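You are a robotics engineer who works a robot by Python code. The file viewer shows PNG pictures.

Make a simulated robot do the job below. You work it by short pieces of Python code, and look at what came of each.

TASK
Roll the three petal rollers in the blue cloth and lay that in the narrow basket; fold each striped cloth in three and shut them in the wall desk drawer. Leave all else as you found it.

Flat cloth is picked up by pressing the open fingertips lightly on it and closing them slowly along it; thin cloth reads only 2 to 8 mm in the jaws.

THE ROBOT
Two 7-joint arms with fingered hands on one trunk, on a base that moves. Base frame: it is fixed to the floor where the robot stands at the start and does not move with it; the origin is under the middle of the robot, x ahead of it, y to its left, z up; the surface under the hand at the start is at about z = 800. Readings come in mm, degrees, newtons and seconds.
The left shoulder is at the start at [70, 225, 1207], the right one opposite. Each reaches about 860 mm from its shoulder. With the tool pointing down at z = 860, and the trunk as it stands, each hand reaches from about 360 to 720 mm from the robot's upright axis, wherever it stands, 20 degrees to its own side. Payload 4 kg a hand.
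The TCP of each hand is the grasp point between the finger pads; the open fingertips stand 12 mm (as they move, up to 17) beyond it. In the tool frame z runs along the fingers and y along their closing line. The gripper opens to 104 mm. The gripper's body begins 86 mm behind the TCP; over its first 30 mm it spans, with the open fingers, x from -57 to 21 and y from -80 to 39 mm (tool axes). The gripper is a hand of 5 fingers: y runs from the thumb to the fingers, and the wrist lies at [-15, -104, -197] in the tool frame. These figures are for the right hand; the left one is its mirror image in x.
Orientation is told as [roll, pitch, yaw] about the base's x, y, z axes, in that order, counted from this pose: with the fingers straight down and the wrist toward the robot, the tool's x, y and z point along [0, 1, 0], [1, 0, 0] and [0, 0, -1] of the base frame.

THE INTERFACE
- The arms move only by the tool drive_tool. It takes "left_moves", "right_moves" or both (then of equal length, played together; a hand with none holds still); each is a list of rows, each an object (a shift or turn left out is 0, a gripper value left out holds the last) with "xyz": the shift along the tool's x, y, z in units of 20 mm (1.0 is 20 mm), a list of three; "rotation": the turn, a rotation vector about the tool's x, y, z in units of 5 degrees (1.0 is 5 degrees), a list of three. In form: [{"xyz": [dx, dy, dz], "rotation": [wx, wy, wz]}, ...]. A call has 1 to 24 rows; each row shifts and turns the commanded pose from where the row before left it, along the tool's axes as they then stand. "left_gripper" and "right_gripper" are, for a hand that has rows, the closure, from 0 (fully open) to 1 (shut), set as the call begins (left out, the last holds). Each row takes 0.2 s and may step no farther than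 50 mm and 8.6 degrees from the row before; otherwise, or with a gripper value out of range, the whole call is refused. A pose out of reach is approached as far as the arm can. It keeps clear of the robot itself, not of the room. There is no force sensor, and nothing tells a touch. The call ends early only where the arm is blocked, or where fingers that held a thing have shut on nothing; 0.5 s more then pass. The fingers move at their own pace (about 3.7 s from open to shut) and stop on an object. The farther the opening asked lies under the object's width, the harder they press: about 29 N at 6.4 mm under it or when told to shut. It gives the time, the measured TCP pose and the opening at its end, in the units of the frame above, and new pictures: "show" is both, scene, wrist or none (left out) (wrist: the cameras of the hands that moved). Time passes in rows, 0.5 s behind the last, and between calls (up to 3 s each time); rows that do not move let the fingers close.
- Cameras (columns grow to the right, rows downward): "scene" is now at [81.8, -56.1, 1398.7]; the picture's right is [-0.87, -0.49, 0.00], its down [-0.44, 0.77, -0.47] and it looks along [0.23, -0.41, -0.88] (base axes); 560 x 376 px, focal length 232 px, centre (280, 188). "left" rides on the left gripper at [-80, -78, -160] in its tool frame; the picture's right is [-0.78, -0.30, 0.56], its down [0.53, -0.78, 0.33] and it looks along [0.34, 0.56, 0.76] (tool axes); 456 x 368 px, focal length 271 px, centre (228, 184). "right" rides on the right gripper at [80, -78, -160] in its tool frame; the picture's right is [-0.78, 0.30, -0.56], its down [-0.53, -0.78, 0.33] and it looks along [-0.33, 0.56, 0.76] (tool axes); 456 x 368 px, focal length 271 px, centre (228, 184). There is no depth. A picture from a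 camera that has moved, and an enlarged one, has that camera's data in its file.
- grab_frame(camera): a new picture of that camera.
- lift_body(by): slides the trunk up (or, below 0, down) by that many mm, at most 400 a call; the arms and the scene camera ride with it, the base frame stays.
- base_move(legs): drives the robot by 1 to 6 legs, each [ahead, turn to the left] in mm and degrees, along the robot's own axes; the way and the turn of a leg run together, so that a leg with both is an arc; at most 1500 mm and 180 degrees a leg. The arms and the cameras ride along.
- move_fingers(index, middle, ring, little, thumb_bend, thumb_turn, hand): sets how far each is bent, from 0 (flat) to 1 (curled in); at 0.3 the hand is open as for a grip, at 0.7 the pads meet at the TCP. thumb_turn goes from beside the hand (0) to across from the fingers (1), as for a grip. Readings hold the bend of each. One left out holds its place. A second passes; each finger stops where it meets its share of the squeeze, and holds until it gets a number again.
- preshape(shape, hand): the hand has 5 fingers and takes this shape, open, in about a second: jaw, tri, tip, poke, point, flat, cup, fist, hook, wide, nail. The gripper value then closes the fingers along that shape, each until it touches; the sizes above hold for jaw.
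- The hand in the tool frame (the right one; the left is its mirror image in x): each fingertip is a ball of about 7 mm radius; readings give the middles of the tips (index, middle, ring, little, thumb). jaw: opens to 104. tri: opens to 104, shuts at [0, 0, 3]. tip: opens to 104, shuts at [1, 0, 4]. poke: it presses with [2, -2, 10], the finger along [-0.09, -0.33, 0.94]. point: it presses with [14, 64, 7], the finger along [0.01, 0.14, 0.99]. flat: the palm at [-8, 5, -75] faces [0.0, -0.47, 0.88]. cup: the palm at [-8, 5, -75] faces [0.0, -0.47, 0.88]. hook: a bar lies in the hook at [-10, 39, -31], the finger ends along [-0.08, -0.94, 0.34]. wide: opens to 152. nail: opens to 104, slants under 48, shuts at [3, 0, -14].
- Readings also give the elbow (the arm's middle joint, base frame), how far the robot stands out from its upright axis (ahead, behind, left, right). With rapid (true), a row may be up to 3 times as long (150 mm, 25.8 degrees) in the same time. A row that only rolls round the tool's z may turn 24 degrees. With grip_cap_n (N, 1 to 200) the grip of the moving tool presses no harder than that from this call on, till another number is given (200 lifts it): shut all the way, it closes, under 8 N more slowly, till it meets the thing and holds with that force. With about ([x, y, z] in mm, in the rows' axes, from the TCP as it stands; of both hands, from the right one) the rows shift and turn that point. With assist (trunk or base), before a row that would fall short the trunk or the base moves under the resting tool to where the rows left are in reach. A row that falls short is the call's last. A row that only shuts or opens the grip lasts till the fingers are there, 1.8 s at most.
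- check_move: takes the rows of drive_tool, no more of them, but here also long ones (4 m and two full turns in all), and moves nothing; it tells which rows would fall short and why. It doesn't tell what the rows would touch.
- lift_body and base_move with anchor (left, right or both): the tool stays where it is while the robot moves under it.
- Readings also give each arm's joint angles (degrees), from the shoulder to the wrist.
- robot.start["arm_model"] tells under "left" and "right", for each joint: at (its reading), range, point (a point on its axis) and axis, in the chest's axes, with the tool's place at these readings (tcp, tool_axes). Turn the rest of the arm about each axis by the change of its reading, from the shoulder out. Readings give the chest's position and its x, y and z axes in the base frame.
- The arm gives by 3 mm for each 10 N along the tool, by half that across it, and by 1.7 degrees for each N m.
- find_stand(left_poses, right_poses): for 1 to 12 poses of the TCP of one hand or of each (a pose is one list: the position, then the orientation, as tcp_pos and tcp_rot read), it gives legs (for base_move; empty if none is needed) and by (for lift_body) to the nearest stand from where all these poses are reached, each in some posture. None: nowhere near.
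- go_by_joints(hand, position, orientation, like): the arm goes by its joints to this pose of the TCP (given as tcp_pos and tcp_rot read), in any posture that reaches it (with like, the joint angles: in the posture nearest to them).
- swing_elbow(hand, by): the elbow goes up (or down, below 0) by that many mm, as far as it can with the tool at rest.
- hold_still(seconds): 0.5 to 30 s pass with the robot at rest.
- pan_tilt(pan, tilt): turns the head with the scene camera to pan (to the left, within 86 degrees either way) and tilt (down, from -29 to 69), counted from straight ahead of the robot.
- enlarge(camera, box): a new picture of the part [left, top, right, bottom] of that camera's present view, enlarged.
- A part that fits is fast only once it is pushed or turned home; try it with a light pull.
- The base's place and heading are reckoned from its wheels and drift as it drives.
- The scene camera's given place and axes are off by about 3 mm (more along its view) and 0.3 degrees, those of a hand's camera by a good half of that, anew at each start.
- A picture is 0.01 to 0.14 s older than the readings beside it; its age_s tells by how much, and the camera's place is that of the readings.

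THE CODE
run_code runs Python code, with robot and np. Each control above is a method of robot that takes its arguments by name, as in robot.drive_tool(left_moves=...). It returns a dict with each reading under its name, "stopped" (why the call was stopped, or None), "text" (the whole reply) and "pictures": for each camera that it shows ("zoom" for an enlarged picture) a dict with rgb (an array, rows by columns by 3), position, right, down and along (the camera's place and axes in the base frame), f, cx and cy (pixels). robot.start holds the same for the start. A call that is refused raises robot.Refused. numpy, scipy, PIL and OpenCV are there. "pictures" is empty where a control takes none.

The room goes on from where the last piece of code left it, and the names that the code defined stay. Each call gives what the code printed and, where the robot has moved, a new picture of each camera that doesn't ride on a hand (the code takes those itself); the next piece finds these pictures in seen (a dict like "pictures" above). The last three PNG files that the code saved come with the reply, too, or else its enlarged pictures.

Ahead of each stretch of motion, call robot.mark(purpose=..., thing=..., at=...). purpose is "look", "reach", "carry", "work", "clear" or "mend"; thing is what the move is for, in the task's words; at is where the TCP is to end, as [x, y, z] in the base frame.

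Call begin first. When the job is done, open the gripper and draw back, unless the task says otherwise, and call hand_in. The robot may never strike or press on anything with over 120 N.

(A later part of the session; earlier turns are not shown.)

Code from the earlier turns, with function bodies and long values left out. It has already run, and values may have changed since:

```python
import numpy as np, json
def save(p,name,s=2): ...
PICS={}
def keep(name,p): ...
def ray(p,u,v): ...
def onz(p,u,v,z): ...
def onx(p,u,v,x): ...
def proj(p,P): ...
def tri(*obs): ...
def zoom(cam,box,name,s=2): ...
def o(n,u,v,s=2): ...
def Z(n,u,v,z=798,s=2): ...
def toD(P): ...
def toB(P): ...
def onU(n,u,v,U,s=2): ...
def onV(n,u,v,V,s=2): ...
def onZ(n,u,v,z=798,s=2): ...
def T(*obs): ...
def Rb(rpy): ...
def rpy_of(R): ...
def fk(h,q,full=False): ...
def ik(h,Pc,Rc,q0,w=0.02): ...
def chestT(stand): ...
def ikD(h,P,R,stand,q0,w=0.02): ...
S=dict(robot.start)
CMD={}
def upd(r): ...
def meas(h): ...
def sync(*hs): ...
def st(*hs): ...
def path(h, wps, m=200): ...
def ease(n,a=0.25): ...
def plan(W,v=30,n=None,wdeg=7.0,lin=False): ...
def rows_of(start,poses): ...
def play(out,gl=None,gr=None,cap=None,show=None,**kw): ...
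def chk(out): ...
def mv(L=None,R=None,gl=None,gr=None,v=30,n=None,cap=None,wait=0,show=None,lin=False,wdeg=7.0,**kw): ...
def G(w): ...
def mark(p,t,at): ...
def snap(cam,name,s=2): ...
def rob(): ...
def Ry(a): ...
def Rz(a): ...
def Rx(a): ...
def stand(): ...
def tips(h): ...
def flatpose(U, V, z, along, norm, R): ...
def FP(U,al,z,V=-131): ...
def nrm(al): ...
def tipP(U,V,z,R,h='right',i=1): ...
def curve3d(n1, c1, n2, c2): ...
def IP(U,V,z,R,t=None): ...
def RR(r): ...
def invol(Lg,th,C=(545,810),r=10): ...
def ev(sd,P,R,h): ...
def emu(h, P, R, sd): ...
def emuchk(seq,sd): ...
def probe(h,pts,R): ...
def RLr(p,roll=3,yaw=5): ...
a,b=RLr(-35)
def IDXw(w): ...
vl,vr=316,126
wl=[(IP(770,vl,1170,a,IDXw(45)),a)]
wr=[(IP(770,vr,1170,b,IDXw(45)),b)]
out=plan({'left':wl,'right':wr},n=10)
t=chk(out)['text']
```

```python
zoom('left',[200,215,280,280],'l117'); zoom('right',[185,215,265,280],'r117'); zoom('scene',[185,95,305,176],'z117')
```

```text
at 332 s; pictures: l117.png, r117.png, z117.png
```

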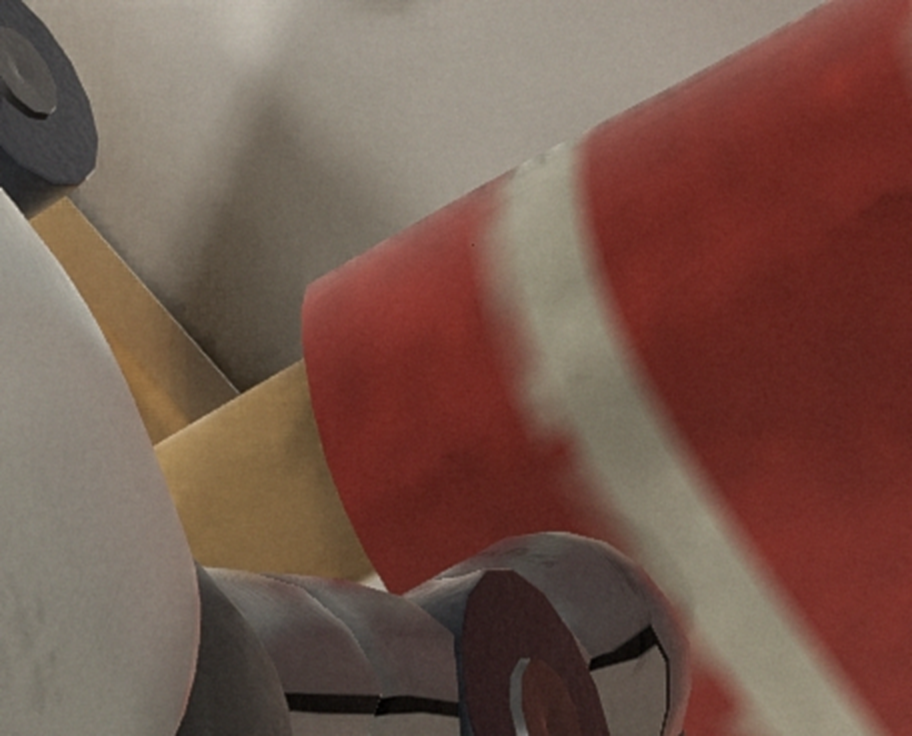

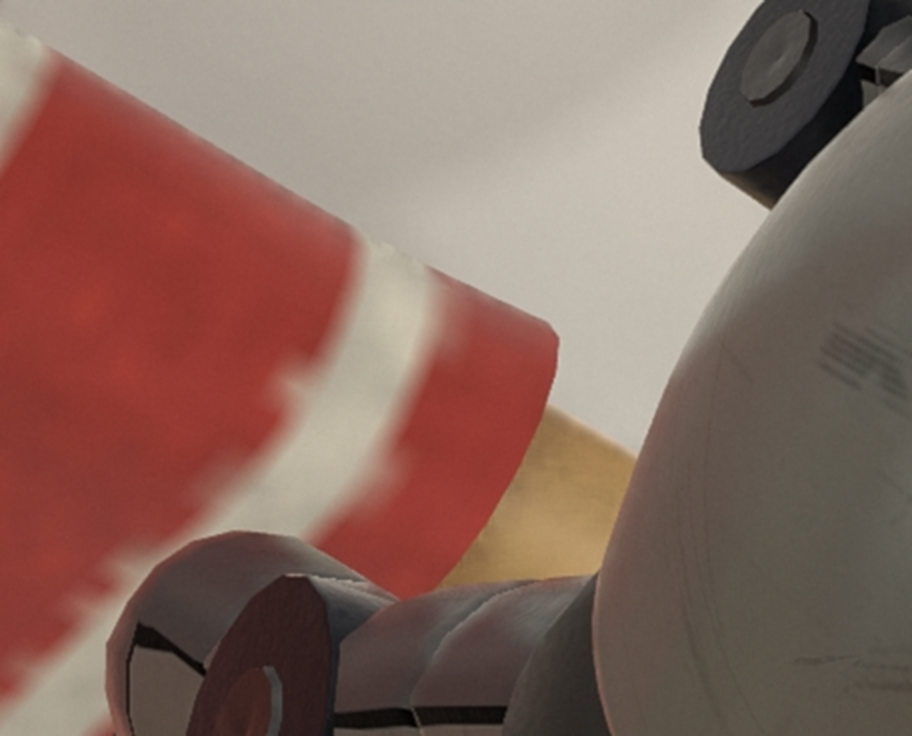

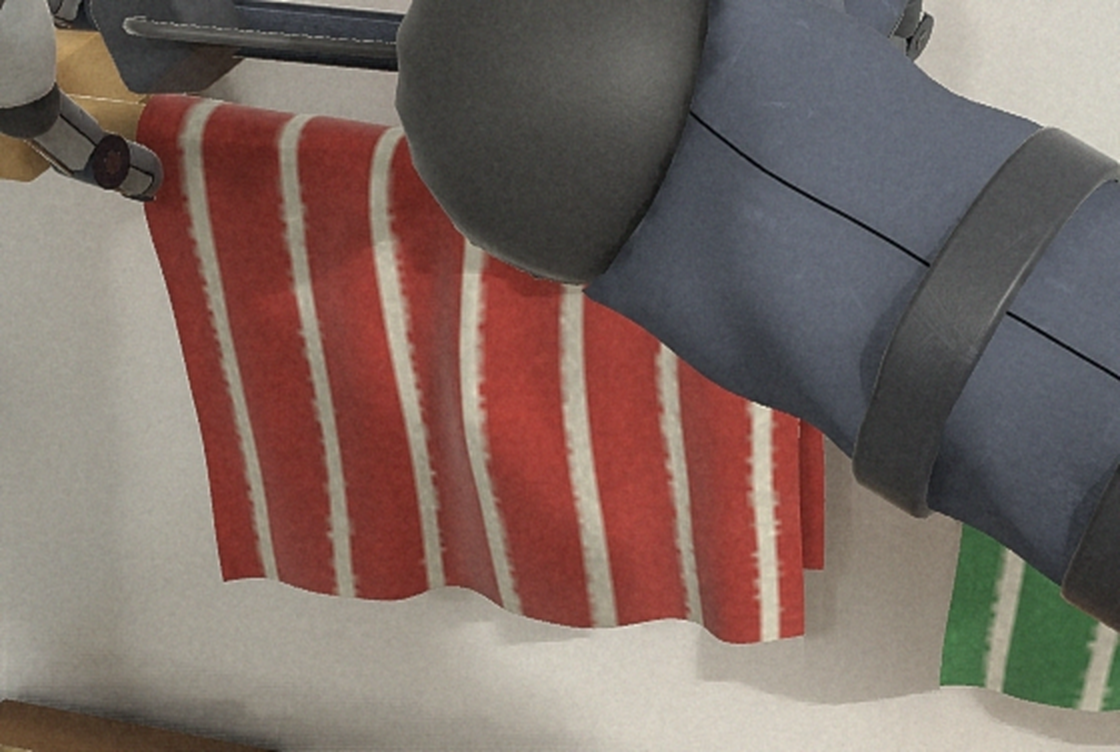

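```python
def rayD(n,u,v,s=2):
    p=PICS[n]; d=np.array(p['along'])*p['f']+np.array(p['right'])*(u/s-p['cx'])+np.array(p['down'])*(v/s-p['cy']); return toD(p['position']),toD(d/np.linalg.norm(d))
def fitrail(obs,r=None):
    A=[];B=[]
    for n,u,v,sg in obs:
        c,d=rayD(n,u,v); d2=np.array([d[0],d[2]]); d2/=np.linalg.norm(d2); nn=np.array([-d2[1],d2[0]])
        if r is None: A.append([nn[0],nn[1],sg]); B.append(nn@c[[0,2]])
        else: A.append([nn[0],nn[1]]); B.append(nn@c[[0,2]]-sg*r)
    x,*_=np.linalg.lstsq(np.array(A),np.array(B),rcond=None); return x.round(1),(np.array(A)@x-np.array(B)).round(1)
print('left',fitrail([('l115',400,343,1),('l115',470,470,-1),('l117',240,394,1),('l117',372,574,-1)]))
print('right',fitrail([('r115',560,428,1),('r115',490,553,-1),('r117',600,435,1)]))
print('cloth top',T(o('l115',490,240),o('l117',308,288)),T(o('r115',450,296),o('r117',555,330)))
print('stripe',T(o('l115',662,313),o('l117',552,437)),T(o('r115',268,292),o('r117',275,378)))
print('FL',T(o('l114',612,585),o('z117',223,581)),'FR',T(o('r114',318,567),o('z117',803,636),o('r116',250,730)))
for U in (770,780): print('BR',onU('z117',823,570,U).round(0))
```

```text
left (array([ 762.6, 1129.4,    7.6]), array([ 0.2, -0.1, -0.2,  0.2]))
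right (array([ 760.4, 1129.6,    7.5]), array([-0., -0., -0.]))
cloth top (array([ 770.7,  336.9, 1138.5]), [0.5, 0.6]) (array([ 765. ,  106.3, 1141.3]), [1.9, 2.6])
stripe (array([ 755.4,  323.9, 1127.5]), [0.5, 0.5]) (array([ 748.3,  126.3, 1137.1]), [2.4, 3.5])
FL (array([745.9, 344.7, 962.9]), [0.8, 1.2]) FR (array([748.6, 116.8, 981.2]), [0.1, 1.6, 1.3])
BR [770. 117. 994.]
BR [780. 120. 987.]
at 332 s; pictures: none, as the robot has not moved
```

```python
RC={'left':(762.3,1129.5),'right':(760.8,1129.5)}; VV={'left':317,'right':125}; RT={'left':a,'right':b}
def cp(h,th,rho,w=45):
    t=np.radians(th); return (IP(RC[h][0]-rho*np.sin(t),VV[h],RC[h][1]+rho*np.cos(t),RT[h],IDXw(w)),RT[h])
def pol(h):
    p=tips(h)[0]; d=p[[0,2]]-np.array(RC[h]); return round(np.degrees(np.arctan2(-d[0],d[1])),1),round(np.hypot(*d),1),round(p[1],1)
mark('work','red striped cloth',cp('left',70,16)[0])
mv(L=[cp('left',-45,31),cp('left',-72,24),cp('left',-75,16)],R=[cp('right',-50,31),cp('right',-90,24),cp('right',-95,16)],n=7)
st('left'); st('right'); print(pol('left'),pol('right'))
zoom('left',[160,150,320,280],'l118'); zoom('right',[140,150,300,280],'r118')
```

```text
left P [ 752.2  321.1 1117.9] rpy [ -3.8 -35.4  -2.7] err [ 0.5  2.6 -1.6] w 44.6 q [ 64.  26. -29.  64.  55. -45.  -8.] elb [ 273.5  329.8 1091. ]
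t 333.4 stopped None chest [  38.9 -113.9 1207.4]
right P [ 752.3  125.7 1112.3] rpy [  3.6 -35.2   3. ] err [ 1.7  2.2 -1.7] w 44.0 q [ 77.  -0. -68.  67.   1. -78.  73.] elb [ 473.5 -203.  1141. ]
t 333.4 stopped None chest [  38.9 -113.9 1207.4]
(np.float64(-82.6), np.float64(16.7), np.float64(318.1)) (np.float64(-103.3), np.float64(17.9), np.float64(126.3))
at 334 s; pictures: scene, l118.png, r118.png
```

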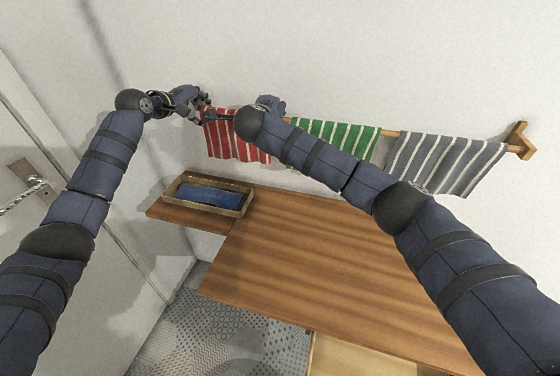

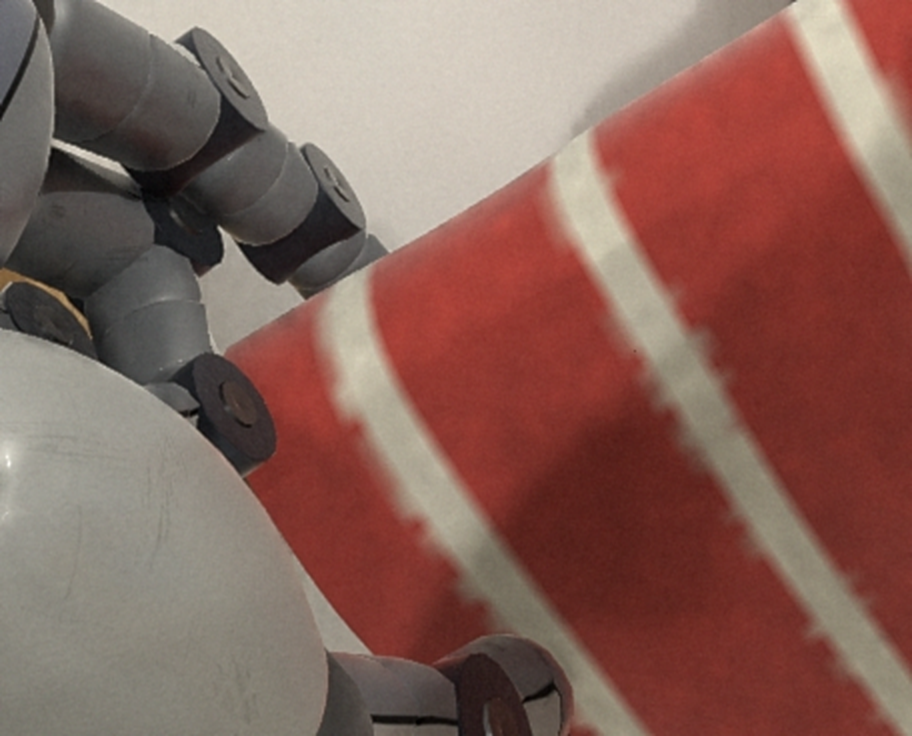

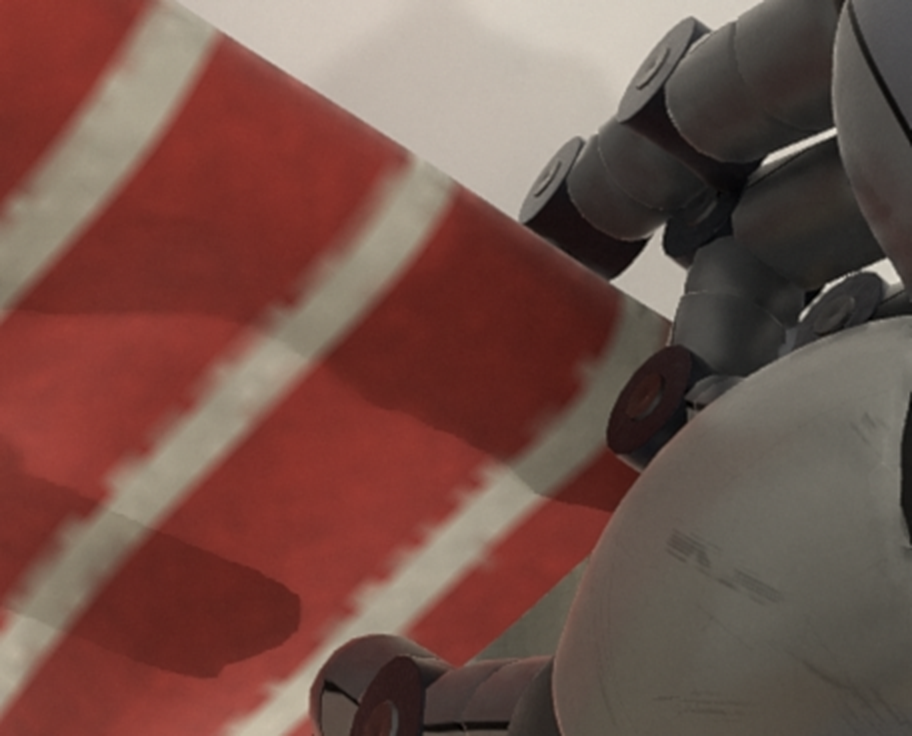

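```python
CMD['left']=(CMD['left'][0]+np.array([0.8,2.1,-1.3]),CMD['left'][1]); CMD['right']=(CMD['right'][0]+np.array([1.4,2.4,-1.7]),CMD['right'][1])
mv(L=[cp('left',-78,14.5)],R=[cp('right',-98,14.5)],n=2)
st('left'); st('right'); print(pol('left'),pol('right'),S['left_bend'],S['right_bend'])
```

```text
left P [ 750.8  319.1 1117.5] rpy [ -3.8 -35.3  -2.7] err [ 0.4  0.5 -0.9] w 44.6 q [ 64.  27. -29.  65.  54. -45.  -7.] elb [ 272.2  330.3 1089. ]
t 334.5 stopped None chest [  39.1 -113.9 1207.4]
right P [ 749.1  123.8 1113.3] rpy [  3.6 -35.2   3. ] err [ 0.   0.3 -0. ] w 44.0 q [ 77.   0. -68.  68.   1. -78.  73.] elb [ 473.8 -206.1 1140. ]
t 334.5 stopped None chest [  39.1 -113.9 1207.4]
(np.float64(-83.6), np.float64(15.3), np.float64(316.0)) (np.float64(-102.4), np.float64(14.6), np.float64(124.4)) [0.52, 0.93, 0.95, 0.96, 0.54, 1.0] [0.52, 0.93, 0.95, 0.96, 0.53, 1.0]
at 335 s; pictures: scene
```

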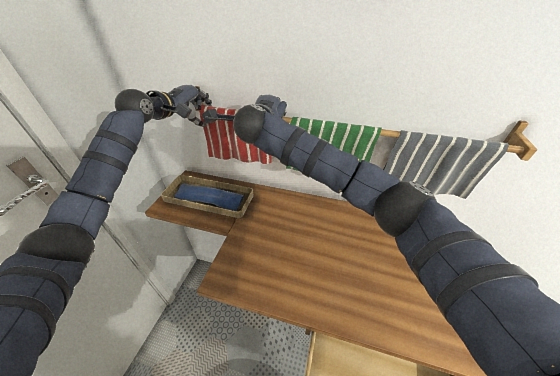

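```python
RC={'left':(760.3,1129.5),'right':(757.8,1129.5)}
mv(L=[cp('left',-76,14.5)],R=[cp('right',-96,14.5)],n=2)
st('left'); st('right'); print(pol('left'),pol('right'),tips('left')[0].round(1),tips('right')[0].round(1),S['left_fingertips'][0],S['right_fingertips'][0])
```

```text
left P [ 748.9  318.9 1117.6] rpy [ -3.8 -35.3  -2.7] err [ 0.6  0.3 -1.3] w 44.6 q [ 63.  27. -29.  66.  54. -46.  -7.] elb [ 270.5  331.7 1088. ]
t 336.0 stopped None chest [  39.7 -114.  1207.4]
right P [ 746.4  123.5 1113.8] rpy [  3.6 -35.1   3. ] err [ 0.3  0.  -0. ] w 45.1 q [ 77.   0. -67.  69.   1. -79.  73.] elb [ 473.7 -206.2 1139. ]
t 336.0 stopped None chest [  39.7 -114.  1207.4]
(np.float64(-83.2), np.float64(15.3), np.float64(315.8)) (np.float64(-93.4), np.float64(16.6), np.float64(125.1)) [ 775.5  315.8 1131.3] [ 774.4  125.1 1128.5] [-1.5, 29.8, 4.4] [-0.1, 31.4, 4.1]
at 336 s; pictures: scene
```

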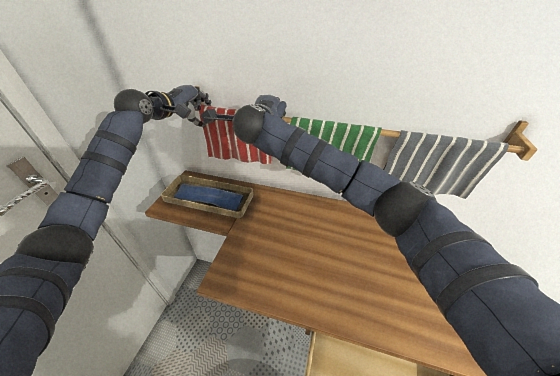

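```python
RC={'left':(758.3,1131.2),'right':(757.8,1131.2)}
def rho(th): return 14.6-1.3*abs(np.sin(np.radians(th-35)))
def sweep(h,t0,t1,k=10): return [cp(h,t,rho(t)) for t in np.linspace(t0,t1,k)]
mv(L=sweep('left',-82,64),R=sweep('right',-98,92),n=13)
st('left'); st('right'); print(pol('left'),pol('right'),S['left_fingertips'][0],S['right_fingertips'][0])
snap('left','l119'); snap('right','r119'); zoom('scene',[175,95,315,189],'z119')
```

```text
left P [ 718.2  319.  1124. ] rpy [ -3.8 -35.4  -2.7] err [-1.4  0.5  0.8] w 43.5 q [ 60.  31. -28.  75.  53. -48.  -2.] elb [ 248.3  347.  1077. ]
t 339.9 stopped None chest [  37.8 -114.2 1207.4]
right P [ 717.2  123.7 1118.3] rpy [  3.6 -35.3   3.1] err [-1.   0.2  1.7] w 41.9 q [ 76.   1. -67.  75.  -0. -84.  73.] elb [ 473.2 -209.7 1132. ]
t 339.9 stopped None chest [  37.8 -114.2 1207.4]
(np.float64(66.6), np.float64(14.8), np.float64(317.9)) (np.float64(90.8), np.float64(15.6), np.float64(125.9)) [0.4, 29.2, 4.7] [0.6, 27.8, 4.2]
at 341 s; pictures: scene, l119.png, r119.png, z119.png
```

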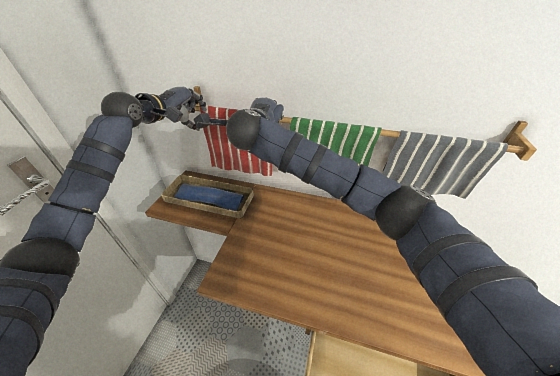

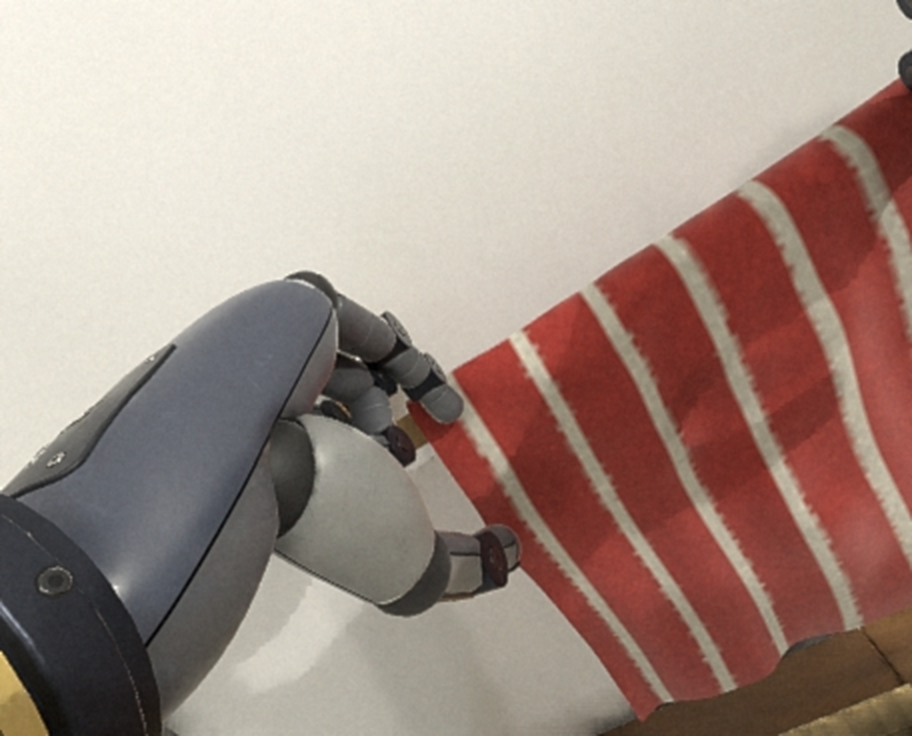

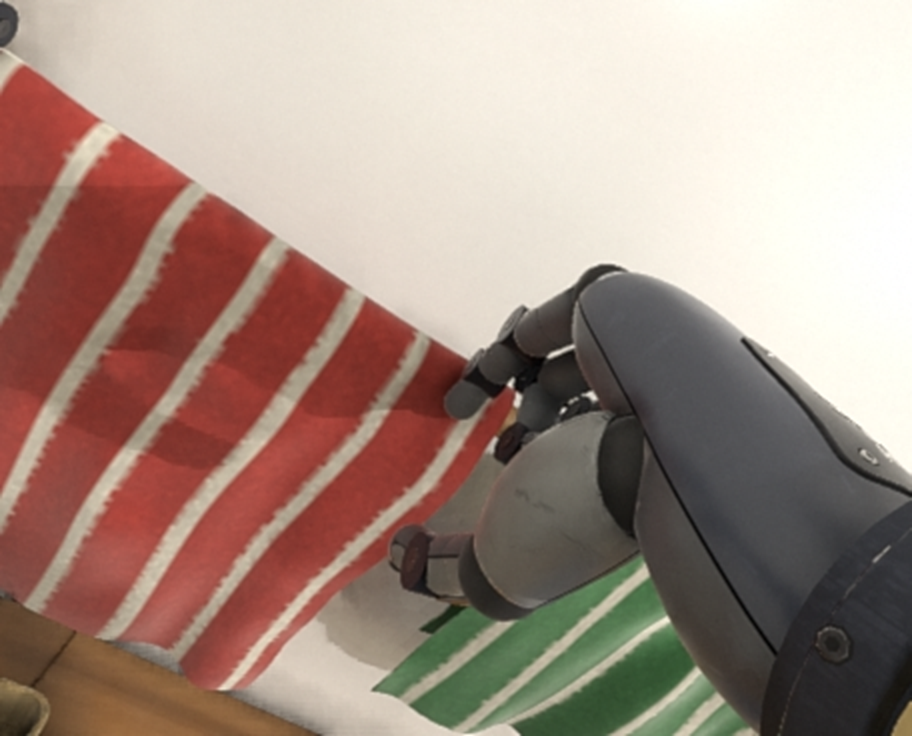

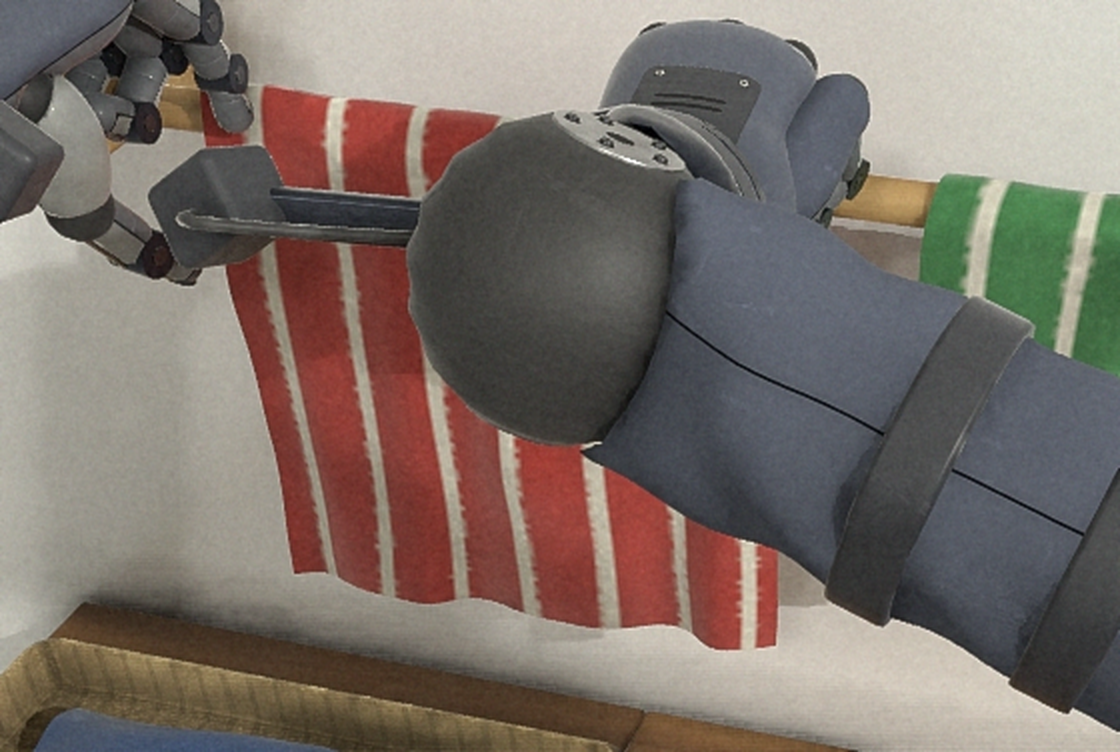

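```python
print('FL',T(o('l119',642,722),o('z119',295,573)),onU('z119',295,573,746).round(1),'before',onU('z117',223,581,746).round(1))
print('FR',T(o('r119',248,688),o('z119',776,646)),onU('z119',776,646,748).round(1),'before',onU('z117',803,636,748).round(1))
for p,q in [((385,597),(345,597)),((612,627),(605,628)),((748,649),(770,641))]:
    print(onU('z119',*p,746).round(1),onU('z117',*q,746).round(1))
```

```text
FL (array([753.2, 348.1, 916.5]), [0.1, 0.2]) [746.  342.8 922.8] before [746.  345.6 961.7]
FR (array([750.7, 116.5, 928.4]), [1.3, 1.2]) [748.  116.4 929.4] before [748.  117.4 980.4]
[746.  299.1 918.5] [746.  294.8 964.2]
[746.  190.2 925.1] [746.  191.4 970.6]
[746.  128.4 926.7] [746.  129.  977.4]
at 341 s; pictures: none, as the robot has not moved
```

```python
def clampP(h,d=3): 
    R=RT[h]; return np.array([RC[h][0],VV[h],RC[h][1]])-(3.5+d)*R[:,2]
mark('reach','red striped cloth',clampP('left'))
pr=CMD['right'][0]
mv(L=[cp('left',55,23,40),cp('left',5,26,36),(clampP('left'),a)],R=[(pr+np.array([0.5,0,-7.5]),b)],gl=G(32),n=5)
mv(L=[(clampP('left'),a)],gl=1,cap=12,n=1,wait=3)
st('left'); print(tips('left').round(1)[[0,4]])
zoom('left',[160,150,320,280],'l120'); snap('right','r120'); zoom('scene',[175,95,315,189],'z120')
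```

```text
left P [ 754.3  317.6 1138.7] rpy [ -3.8 -35.6  -2.7] err [-0.2 -0.   2.2] w 7.0 q [ 66.  26. -29.  64.  54. -47.  -7.] elb [ 280.1  327.2 1101. ]
t 345.5 stopped None chest [  37.6 -114.2 1207.4]
[[ 766.8  315.9 1142.5]
 [ 742.4  317.4 1126.8]]
at 346 s; pictures: scene, l120.png, r120.png, z120.png
```

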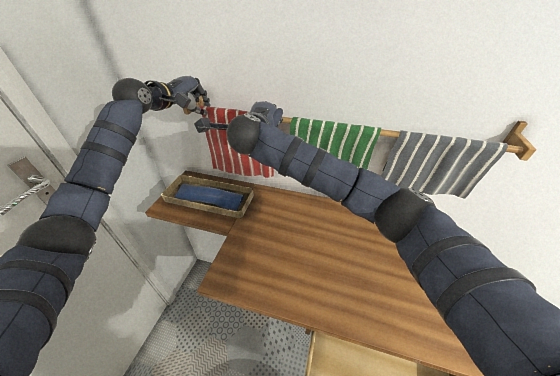

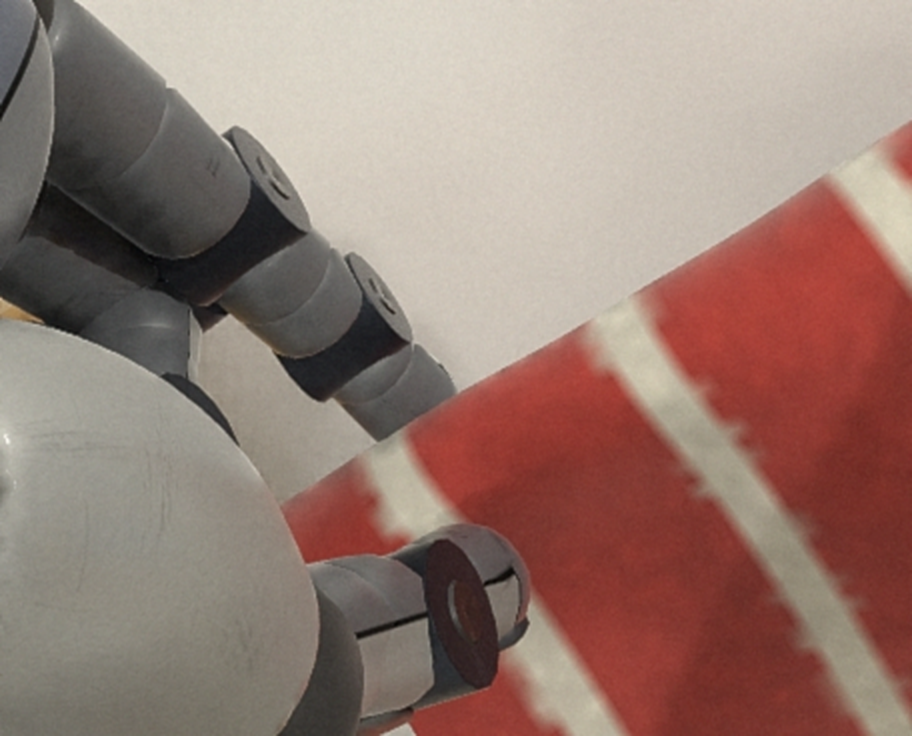

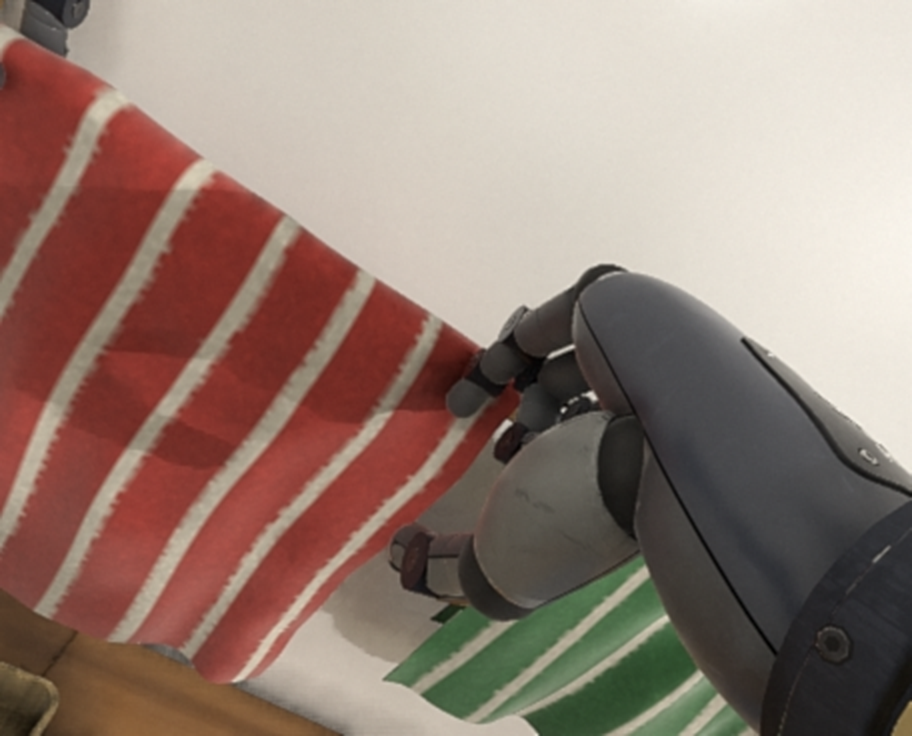

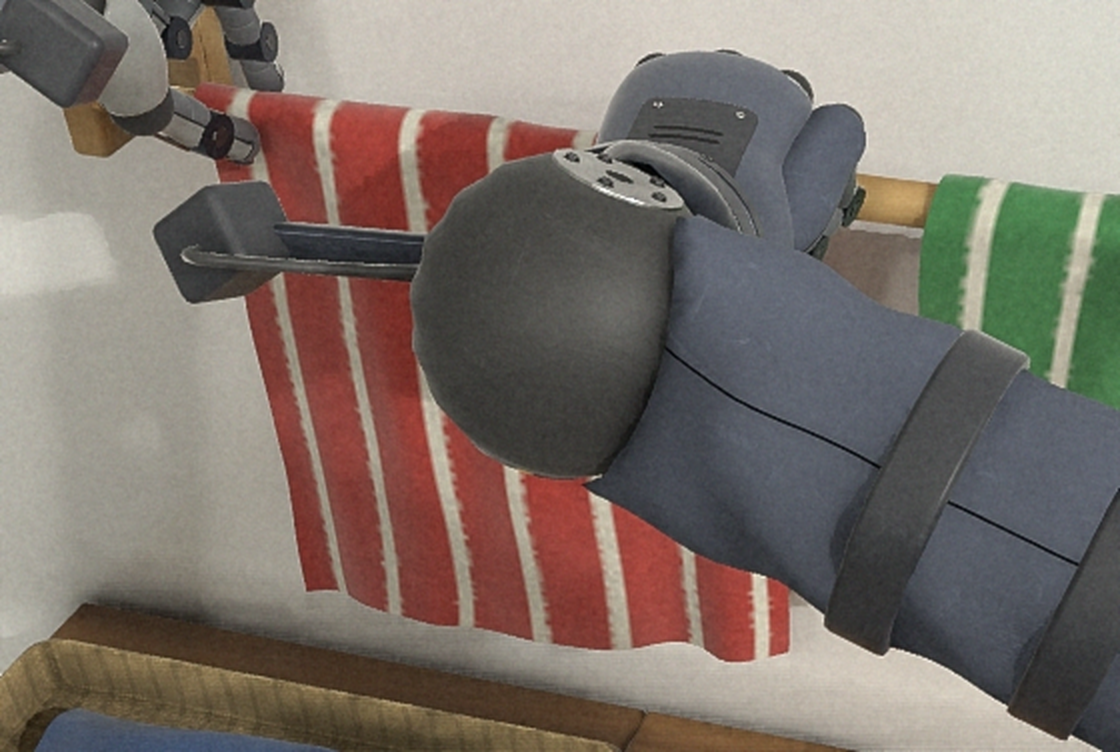

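```python
snap('left','l121')
print(onU('z120',306,591,746).round(1),onU('z120',306,591,753).round(1),onU('z119',295,573,753).round(1))
print('FR',T(o('r120',255,678),o('z120',788,654)))
print(T(o('r120',45,616),o('z120',620,648)),T(o('r119',35,608),o('z119',612,627)))
print(T(o('r120',120,642),o('z120',697,643)),T(o('r119',112,638),o('z119',683,626)))
zoom('scene',[190,100,230,127],'z121')
```

```text
[746.  339.4 913.6] [753.  344.5 907.4] [753.  347.8 916.8]
FR (array([758.6, 114.7, 917.1]), [0.1, 0.1])
(array([787.4, 218. , 867.5]), [13.2, 12.3]) (array([792.2, 223.6, 875.4]), [13.5, 12.7])
(array([782.6, 176.6, 881.7]), [13.1, 13.0]) (array([781.9, 181.2, 892.4]), [11.5, 11.5])
at 349 s; pictures: l121.png, z121.png
```

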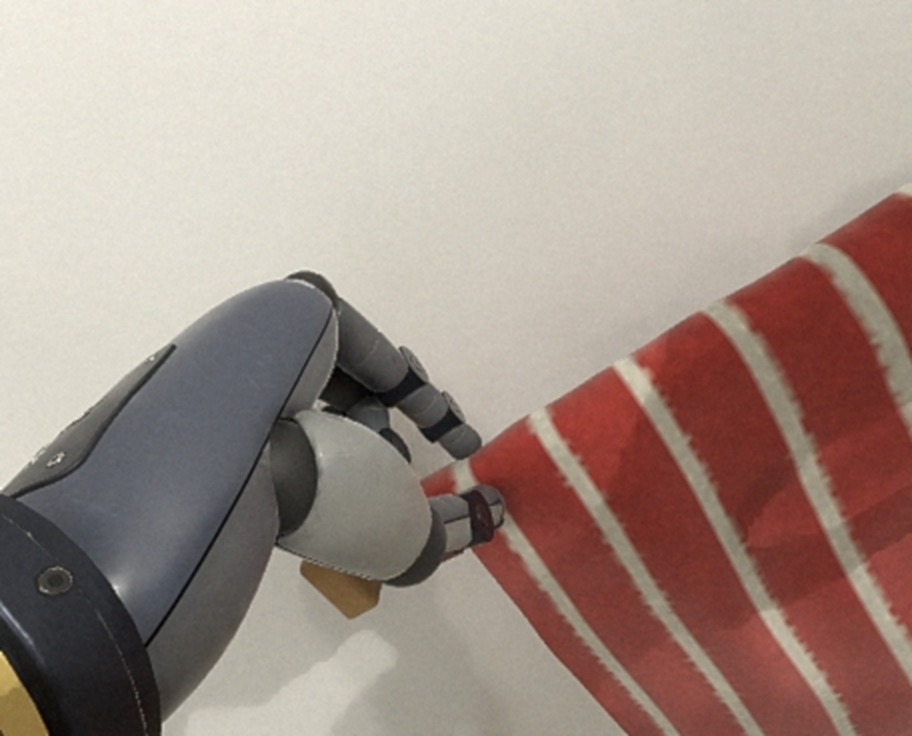

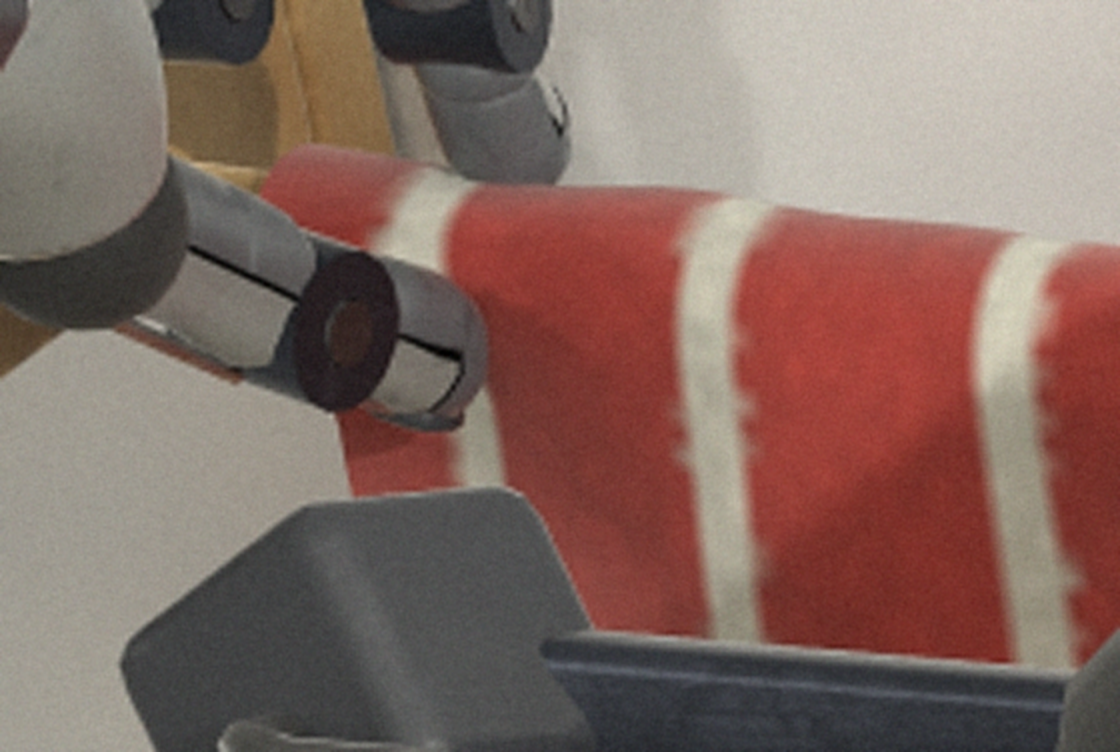

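```python
RC={'left':(757.8,1130.3),'right':(757.6,1130.6)}
mark('work','red striped cloth',clampP('left',-2))
pr=CMD['right'][0]
mv(L=[cp('left',-36,13.5,30)],R=[(pr,b)],gl=G(30),n=4)
mv(L=[cp('left',-50,13.3,30),cp('left',-66,13.3,30)],R=[(pr+np.array([0,0,4.]),b)],n=3)
print(pol('left'),pol('right'))
mv(L=[(clampP('left',-2),a)],gl=1,cap=12,n=3,wait=1)
st('left'); print(tips('left').round(1)[[0,4]])
zoom('scene',[175,95,315,189],'z122'); snap('right','r122')
```

```text
(np.float64(-67.7), np.float64(15.0), np.float64(315.8)) (np.float64(112.3), np.float64(16.5), np.float64(125.8))
left P [ 755.5  317.4 1130.5] rpy [ -3.8 -35.3  -2.7] err [-1.4  0.3 -1. ] w 14.6 q [ 66.  25. -29.  63.  54. -46.  -8.] elb [ 279.6  325.9 1098. ]
t 352.4 stopped None chest [  37.4 -113.8 1207.4]
[[ 775.1  316.  1139.1]
 [ 746.1  317.  1119. ]]
at 353 s; pictures: scene, z122.png, r122.png
```

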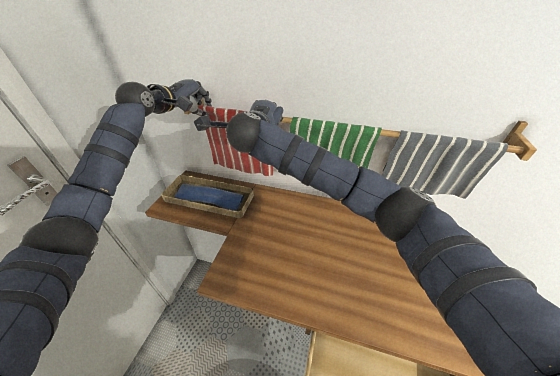

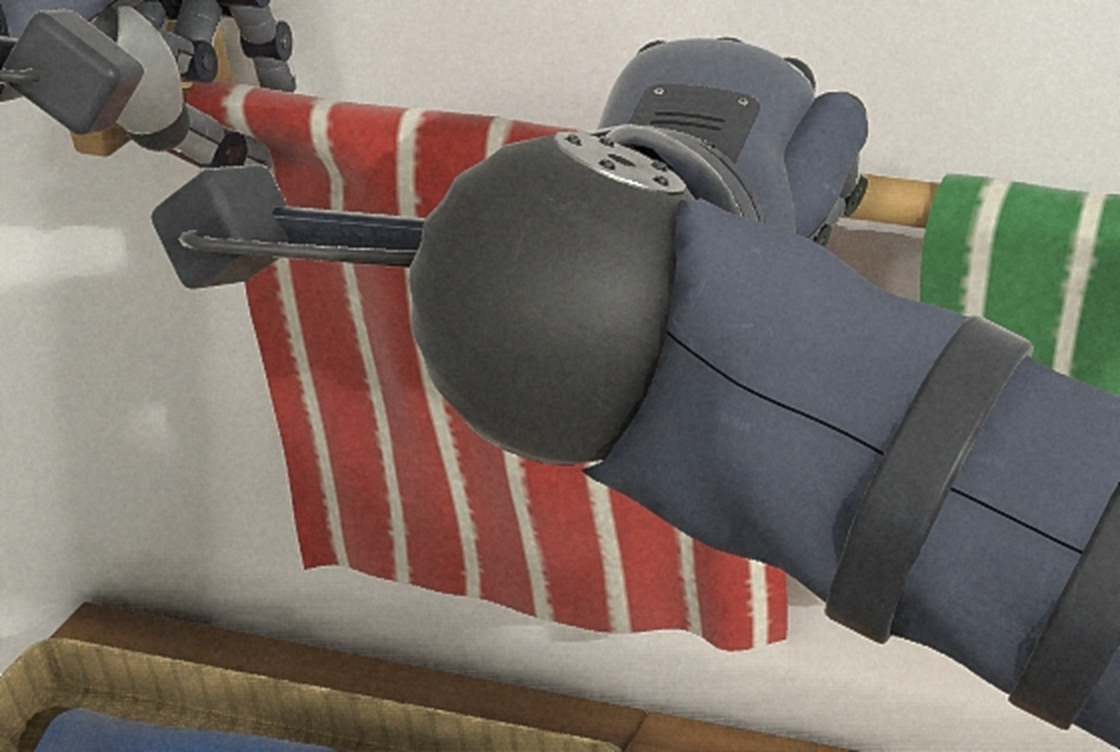

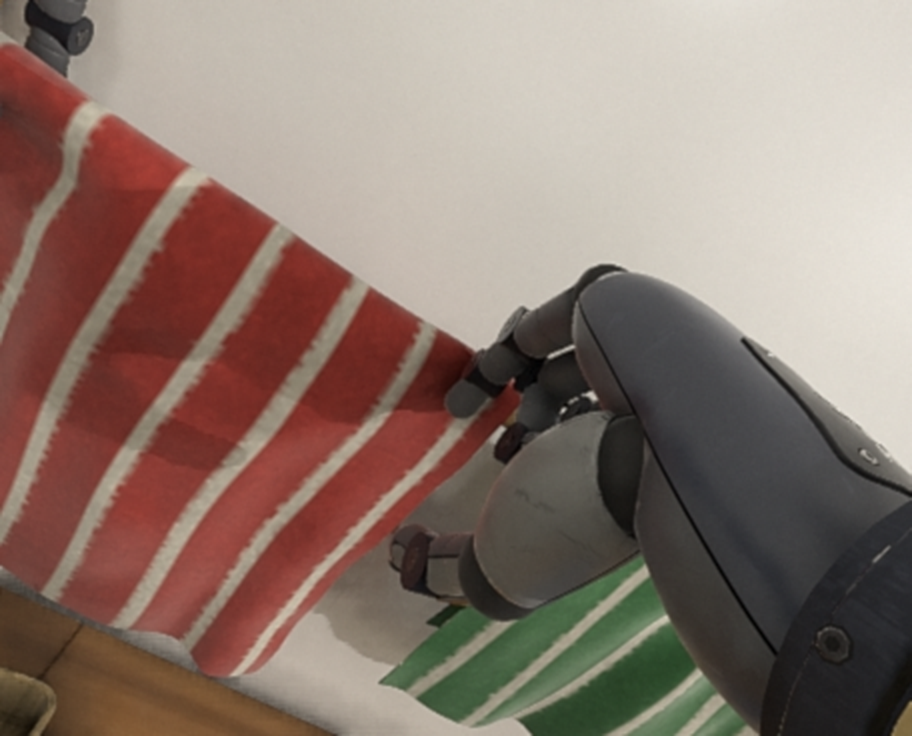

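```python
mark('reach','red striped cloth',clampP('right',-1))
mv(R=[cp('right',100,22,42),cp('right',45,25,38),cp('right',-10,26,34),cp('right',-50,24,32),(clampP('right',-1),b)],gr=G(32),n=7)
mv(R=[(clampP('right',-1),b)],gr=1,cap=12,n=1,wait=3)
st('right'); print(tips('right').round(1)[[0,4]],tips('left').round(1)[[0,4]])
zoom('scene',[175,95,315,189],'z123'); snap('right','r123')
print(onU('z123',306,568,757).round(1))
```

```text
right P [ 756.   124.2 1134.7] rpy [  3.7 -35.2   2.8] err [-0.1 -0.5  2.1] w 7.0 q [ 78.  -1. -65.  66.   2. -78.  71.] elb [ 473.2 -199.8 1150. ]
t 357.4 stopped None chest [  38.  -114.  1207.5]
[[ 769.2  131.5 1137.2]
 [ 744.2  124.8 1122.2]] [[ 772.2  315.9 1136.5]
 [ 747.9  316.9 1119.8]]
[757.  344.  917.6]
at 357 s; pictures: scene, z123.png, r123.png
```

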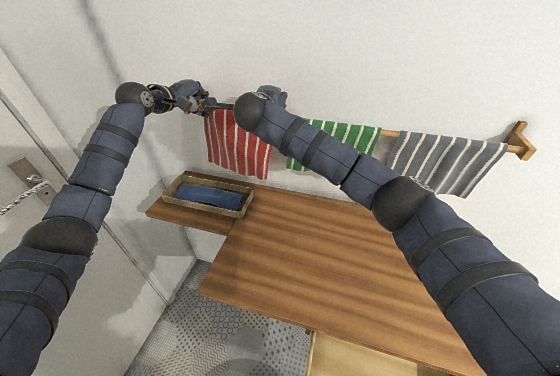

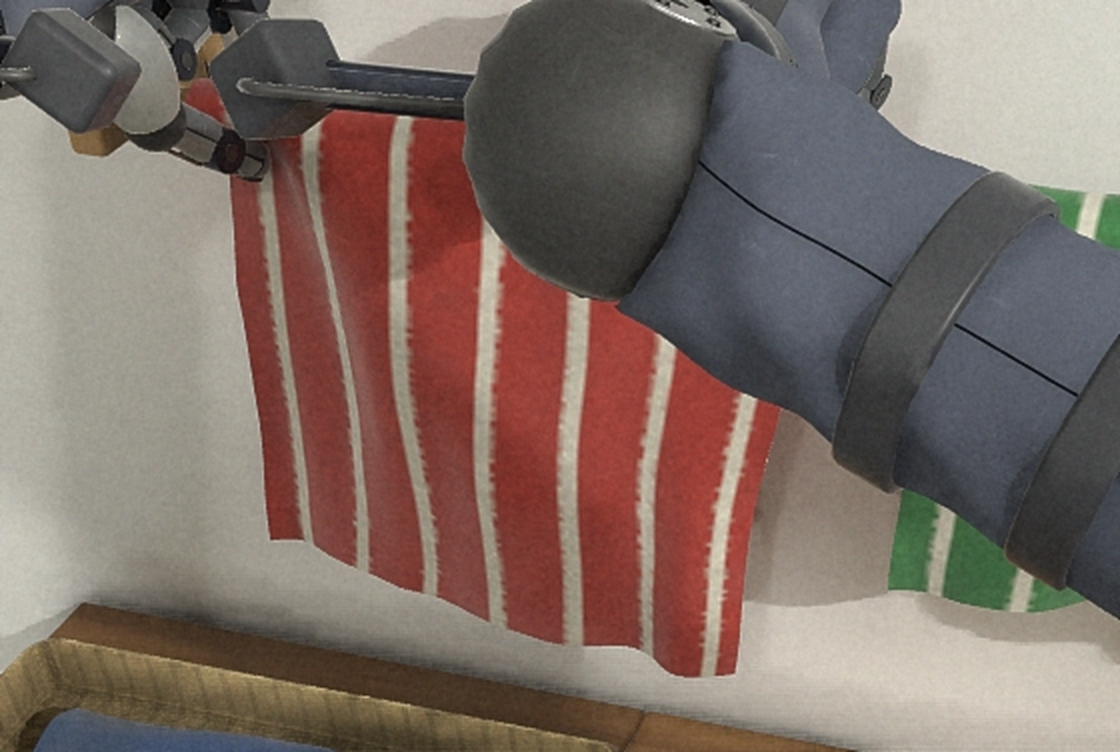

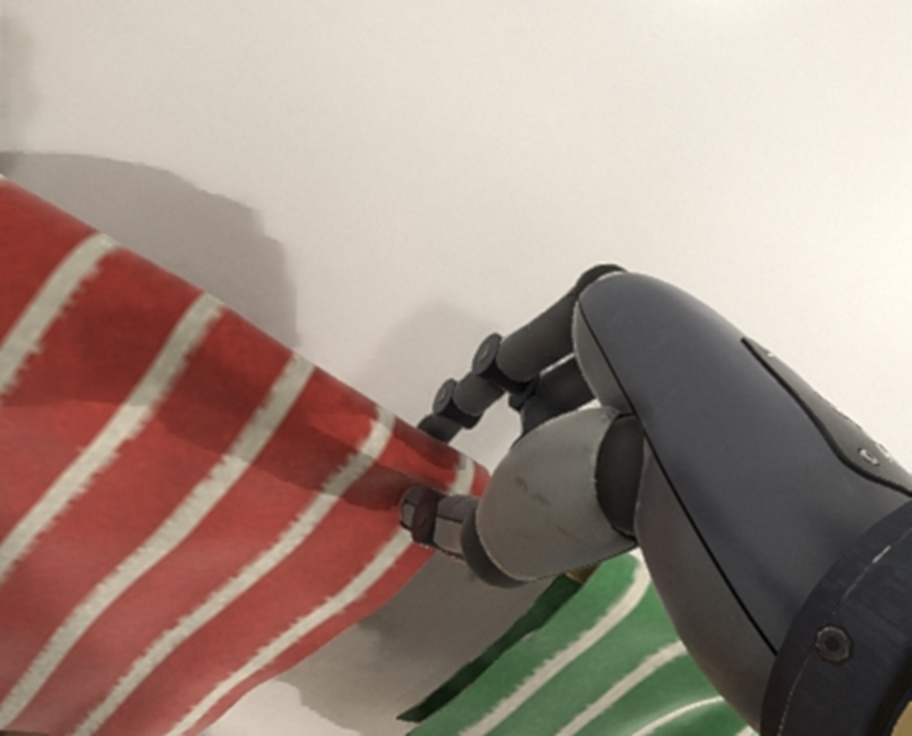

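```python
for U in (750,757): print(U,'FL',onU('z123',270,540,U).round(0),'FR',onU('z123',735,674,U).round(0))
snap('left','l123')
print(onU('r123',488,468,758).round(0),onU('r123',466,455,758).round(0),onU('r123',384,406,758).round(0))
print(S['right_fingertips'],S['left_fingertips'])
```

```text
750 FL [750. 354. 936.] FR [750. 136. 908.]
757 FL [757. 359. 930.] FR [757. 139. 902.]
[ 758.  111. 1143.] [ 758.  120. 1143.] [ 758.  154. 1143.]
[[6.2, 12.5, 6.2], [-8.8, -3.0, -57.7], [-24.9, -7.0, -64.0], [-37.3, -6.1, -70.0], [0.9, -16.8, 3.5]] [[-1.3, 16.5, 4.2], [7.6, -1.0, -58.2], [25.2, -4.2, -65.7], [37.1, -4.9, -71.8], [-1.5, -13.0, 3.8]]
at 357 s; pictures: l123.png
```

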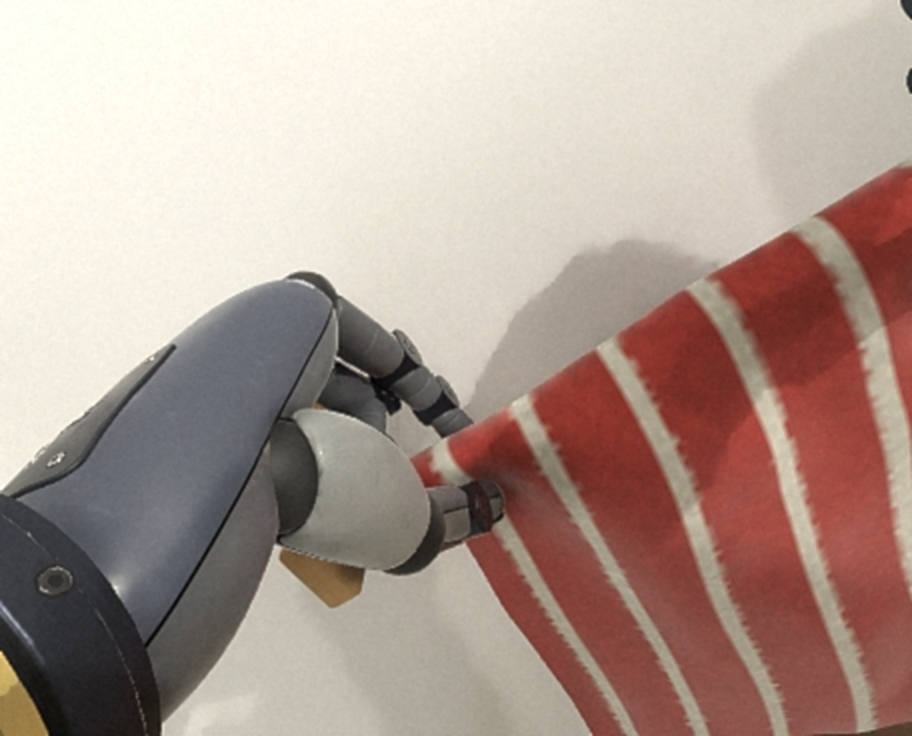

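```python
RC={'left':(758.8,1129.6),'right':(757.8,1130.0)}
def yd(h,y0,d):
    R=RT[h]; return (np.array([RC[h][0],VV[h],RC[h][1]])-(3.5+d)*R[:,2]+y0*R[:,1],R)
mark('mend','red striped cloth',yd('right',0,1)[0])
mv(R=[yd('right',5,1)],gr=G(17),n=3)
print(tips('right').round(1)[[0,4]],S['right_width'])
seq=[yd('right',5,3.5),yd('right',5,6.5),yd('right',5,9),yd('right',5,9),yd('right',-5,9),yd('right',-5,9),yd('right',-5,6.5),yd('right',-5,3.5),yd('right',-5,1),yd('right',-5,0)]
play({'right':seq}); print(tips('right').round(1)[[0,4]])
mv(R=[yd('right',0,0)],gr=1,cap=12,n=3,wait=1)
st('right'); print(tips('right').round(1)[[0,4]])
zoom('scene',[175,95,315,189],'z124'); snap('right','r124')
```

```text
[[ 774.4  126.7 1141.7]
 [ 743.   125.7 1120.9]] 18.6
[[ 769.5  125.7 1138.3]
 [ 742.2  124.6 1119.2]]
right P [ 753.9  125.1 1133.8] rpy [  3.6 -35.1   3. ] err [-1.9  0.5  0.9] w 10.3 q [ 79.  -1. -66.  66.   2. -78.  71.] elb [ 474.5 -200.3 1151. ]
t 362.5 stopped None chest [  37.8 -114.  1207. ]
[[ 768.1  128.1 1139.3]
 [ 744.3  124.6 1121.5]]
at 363 s; pictures: scene, z124.png, r124.png
```

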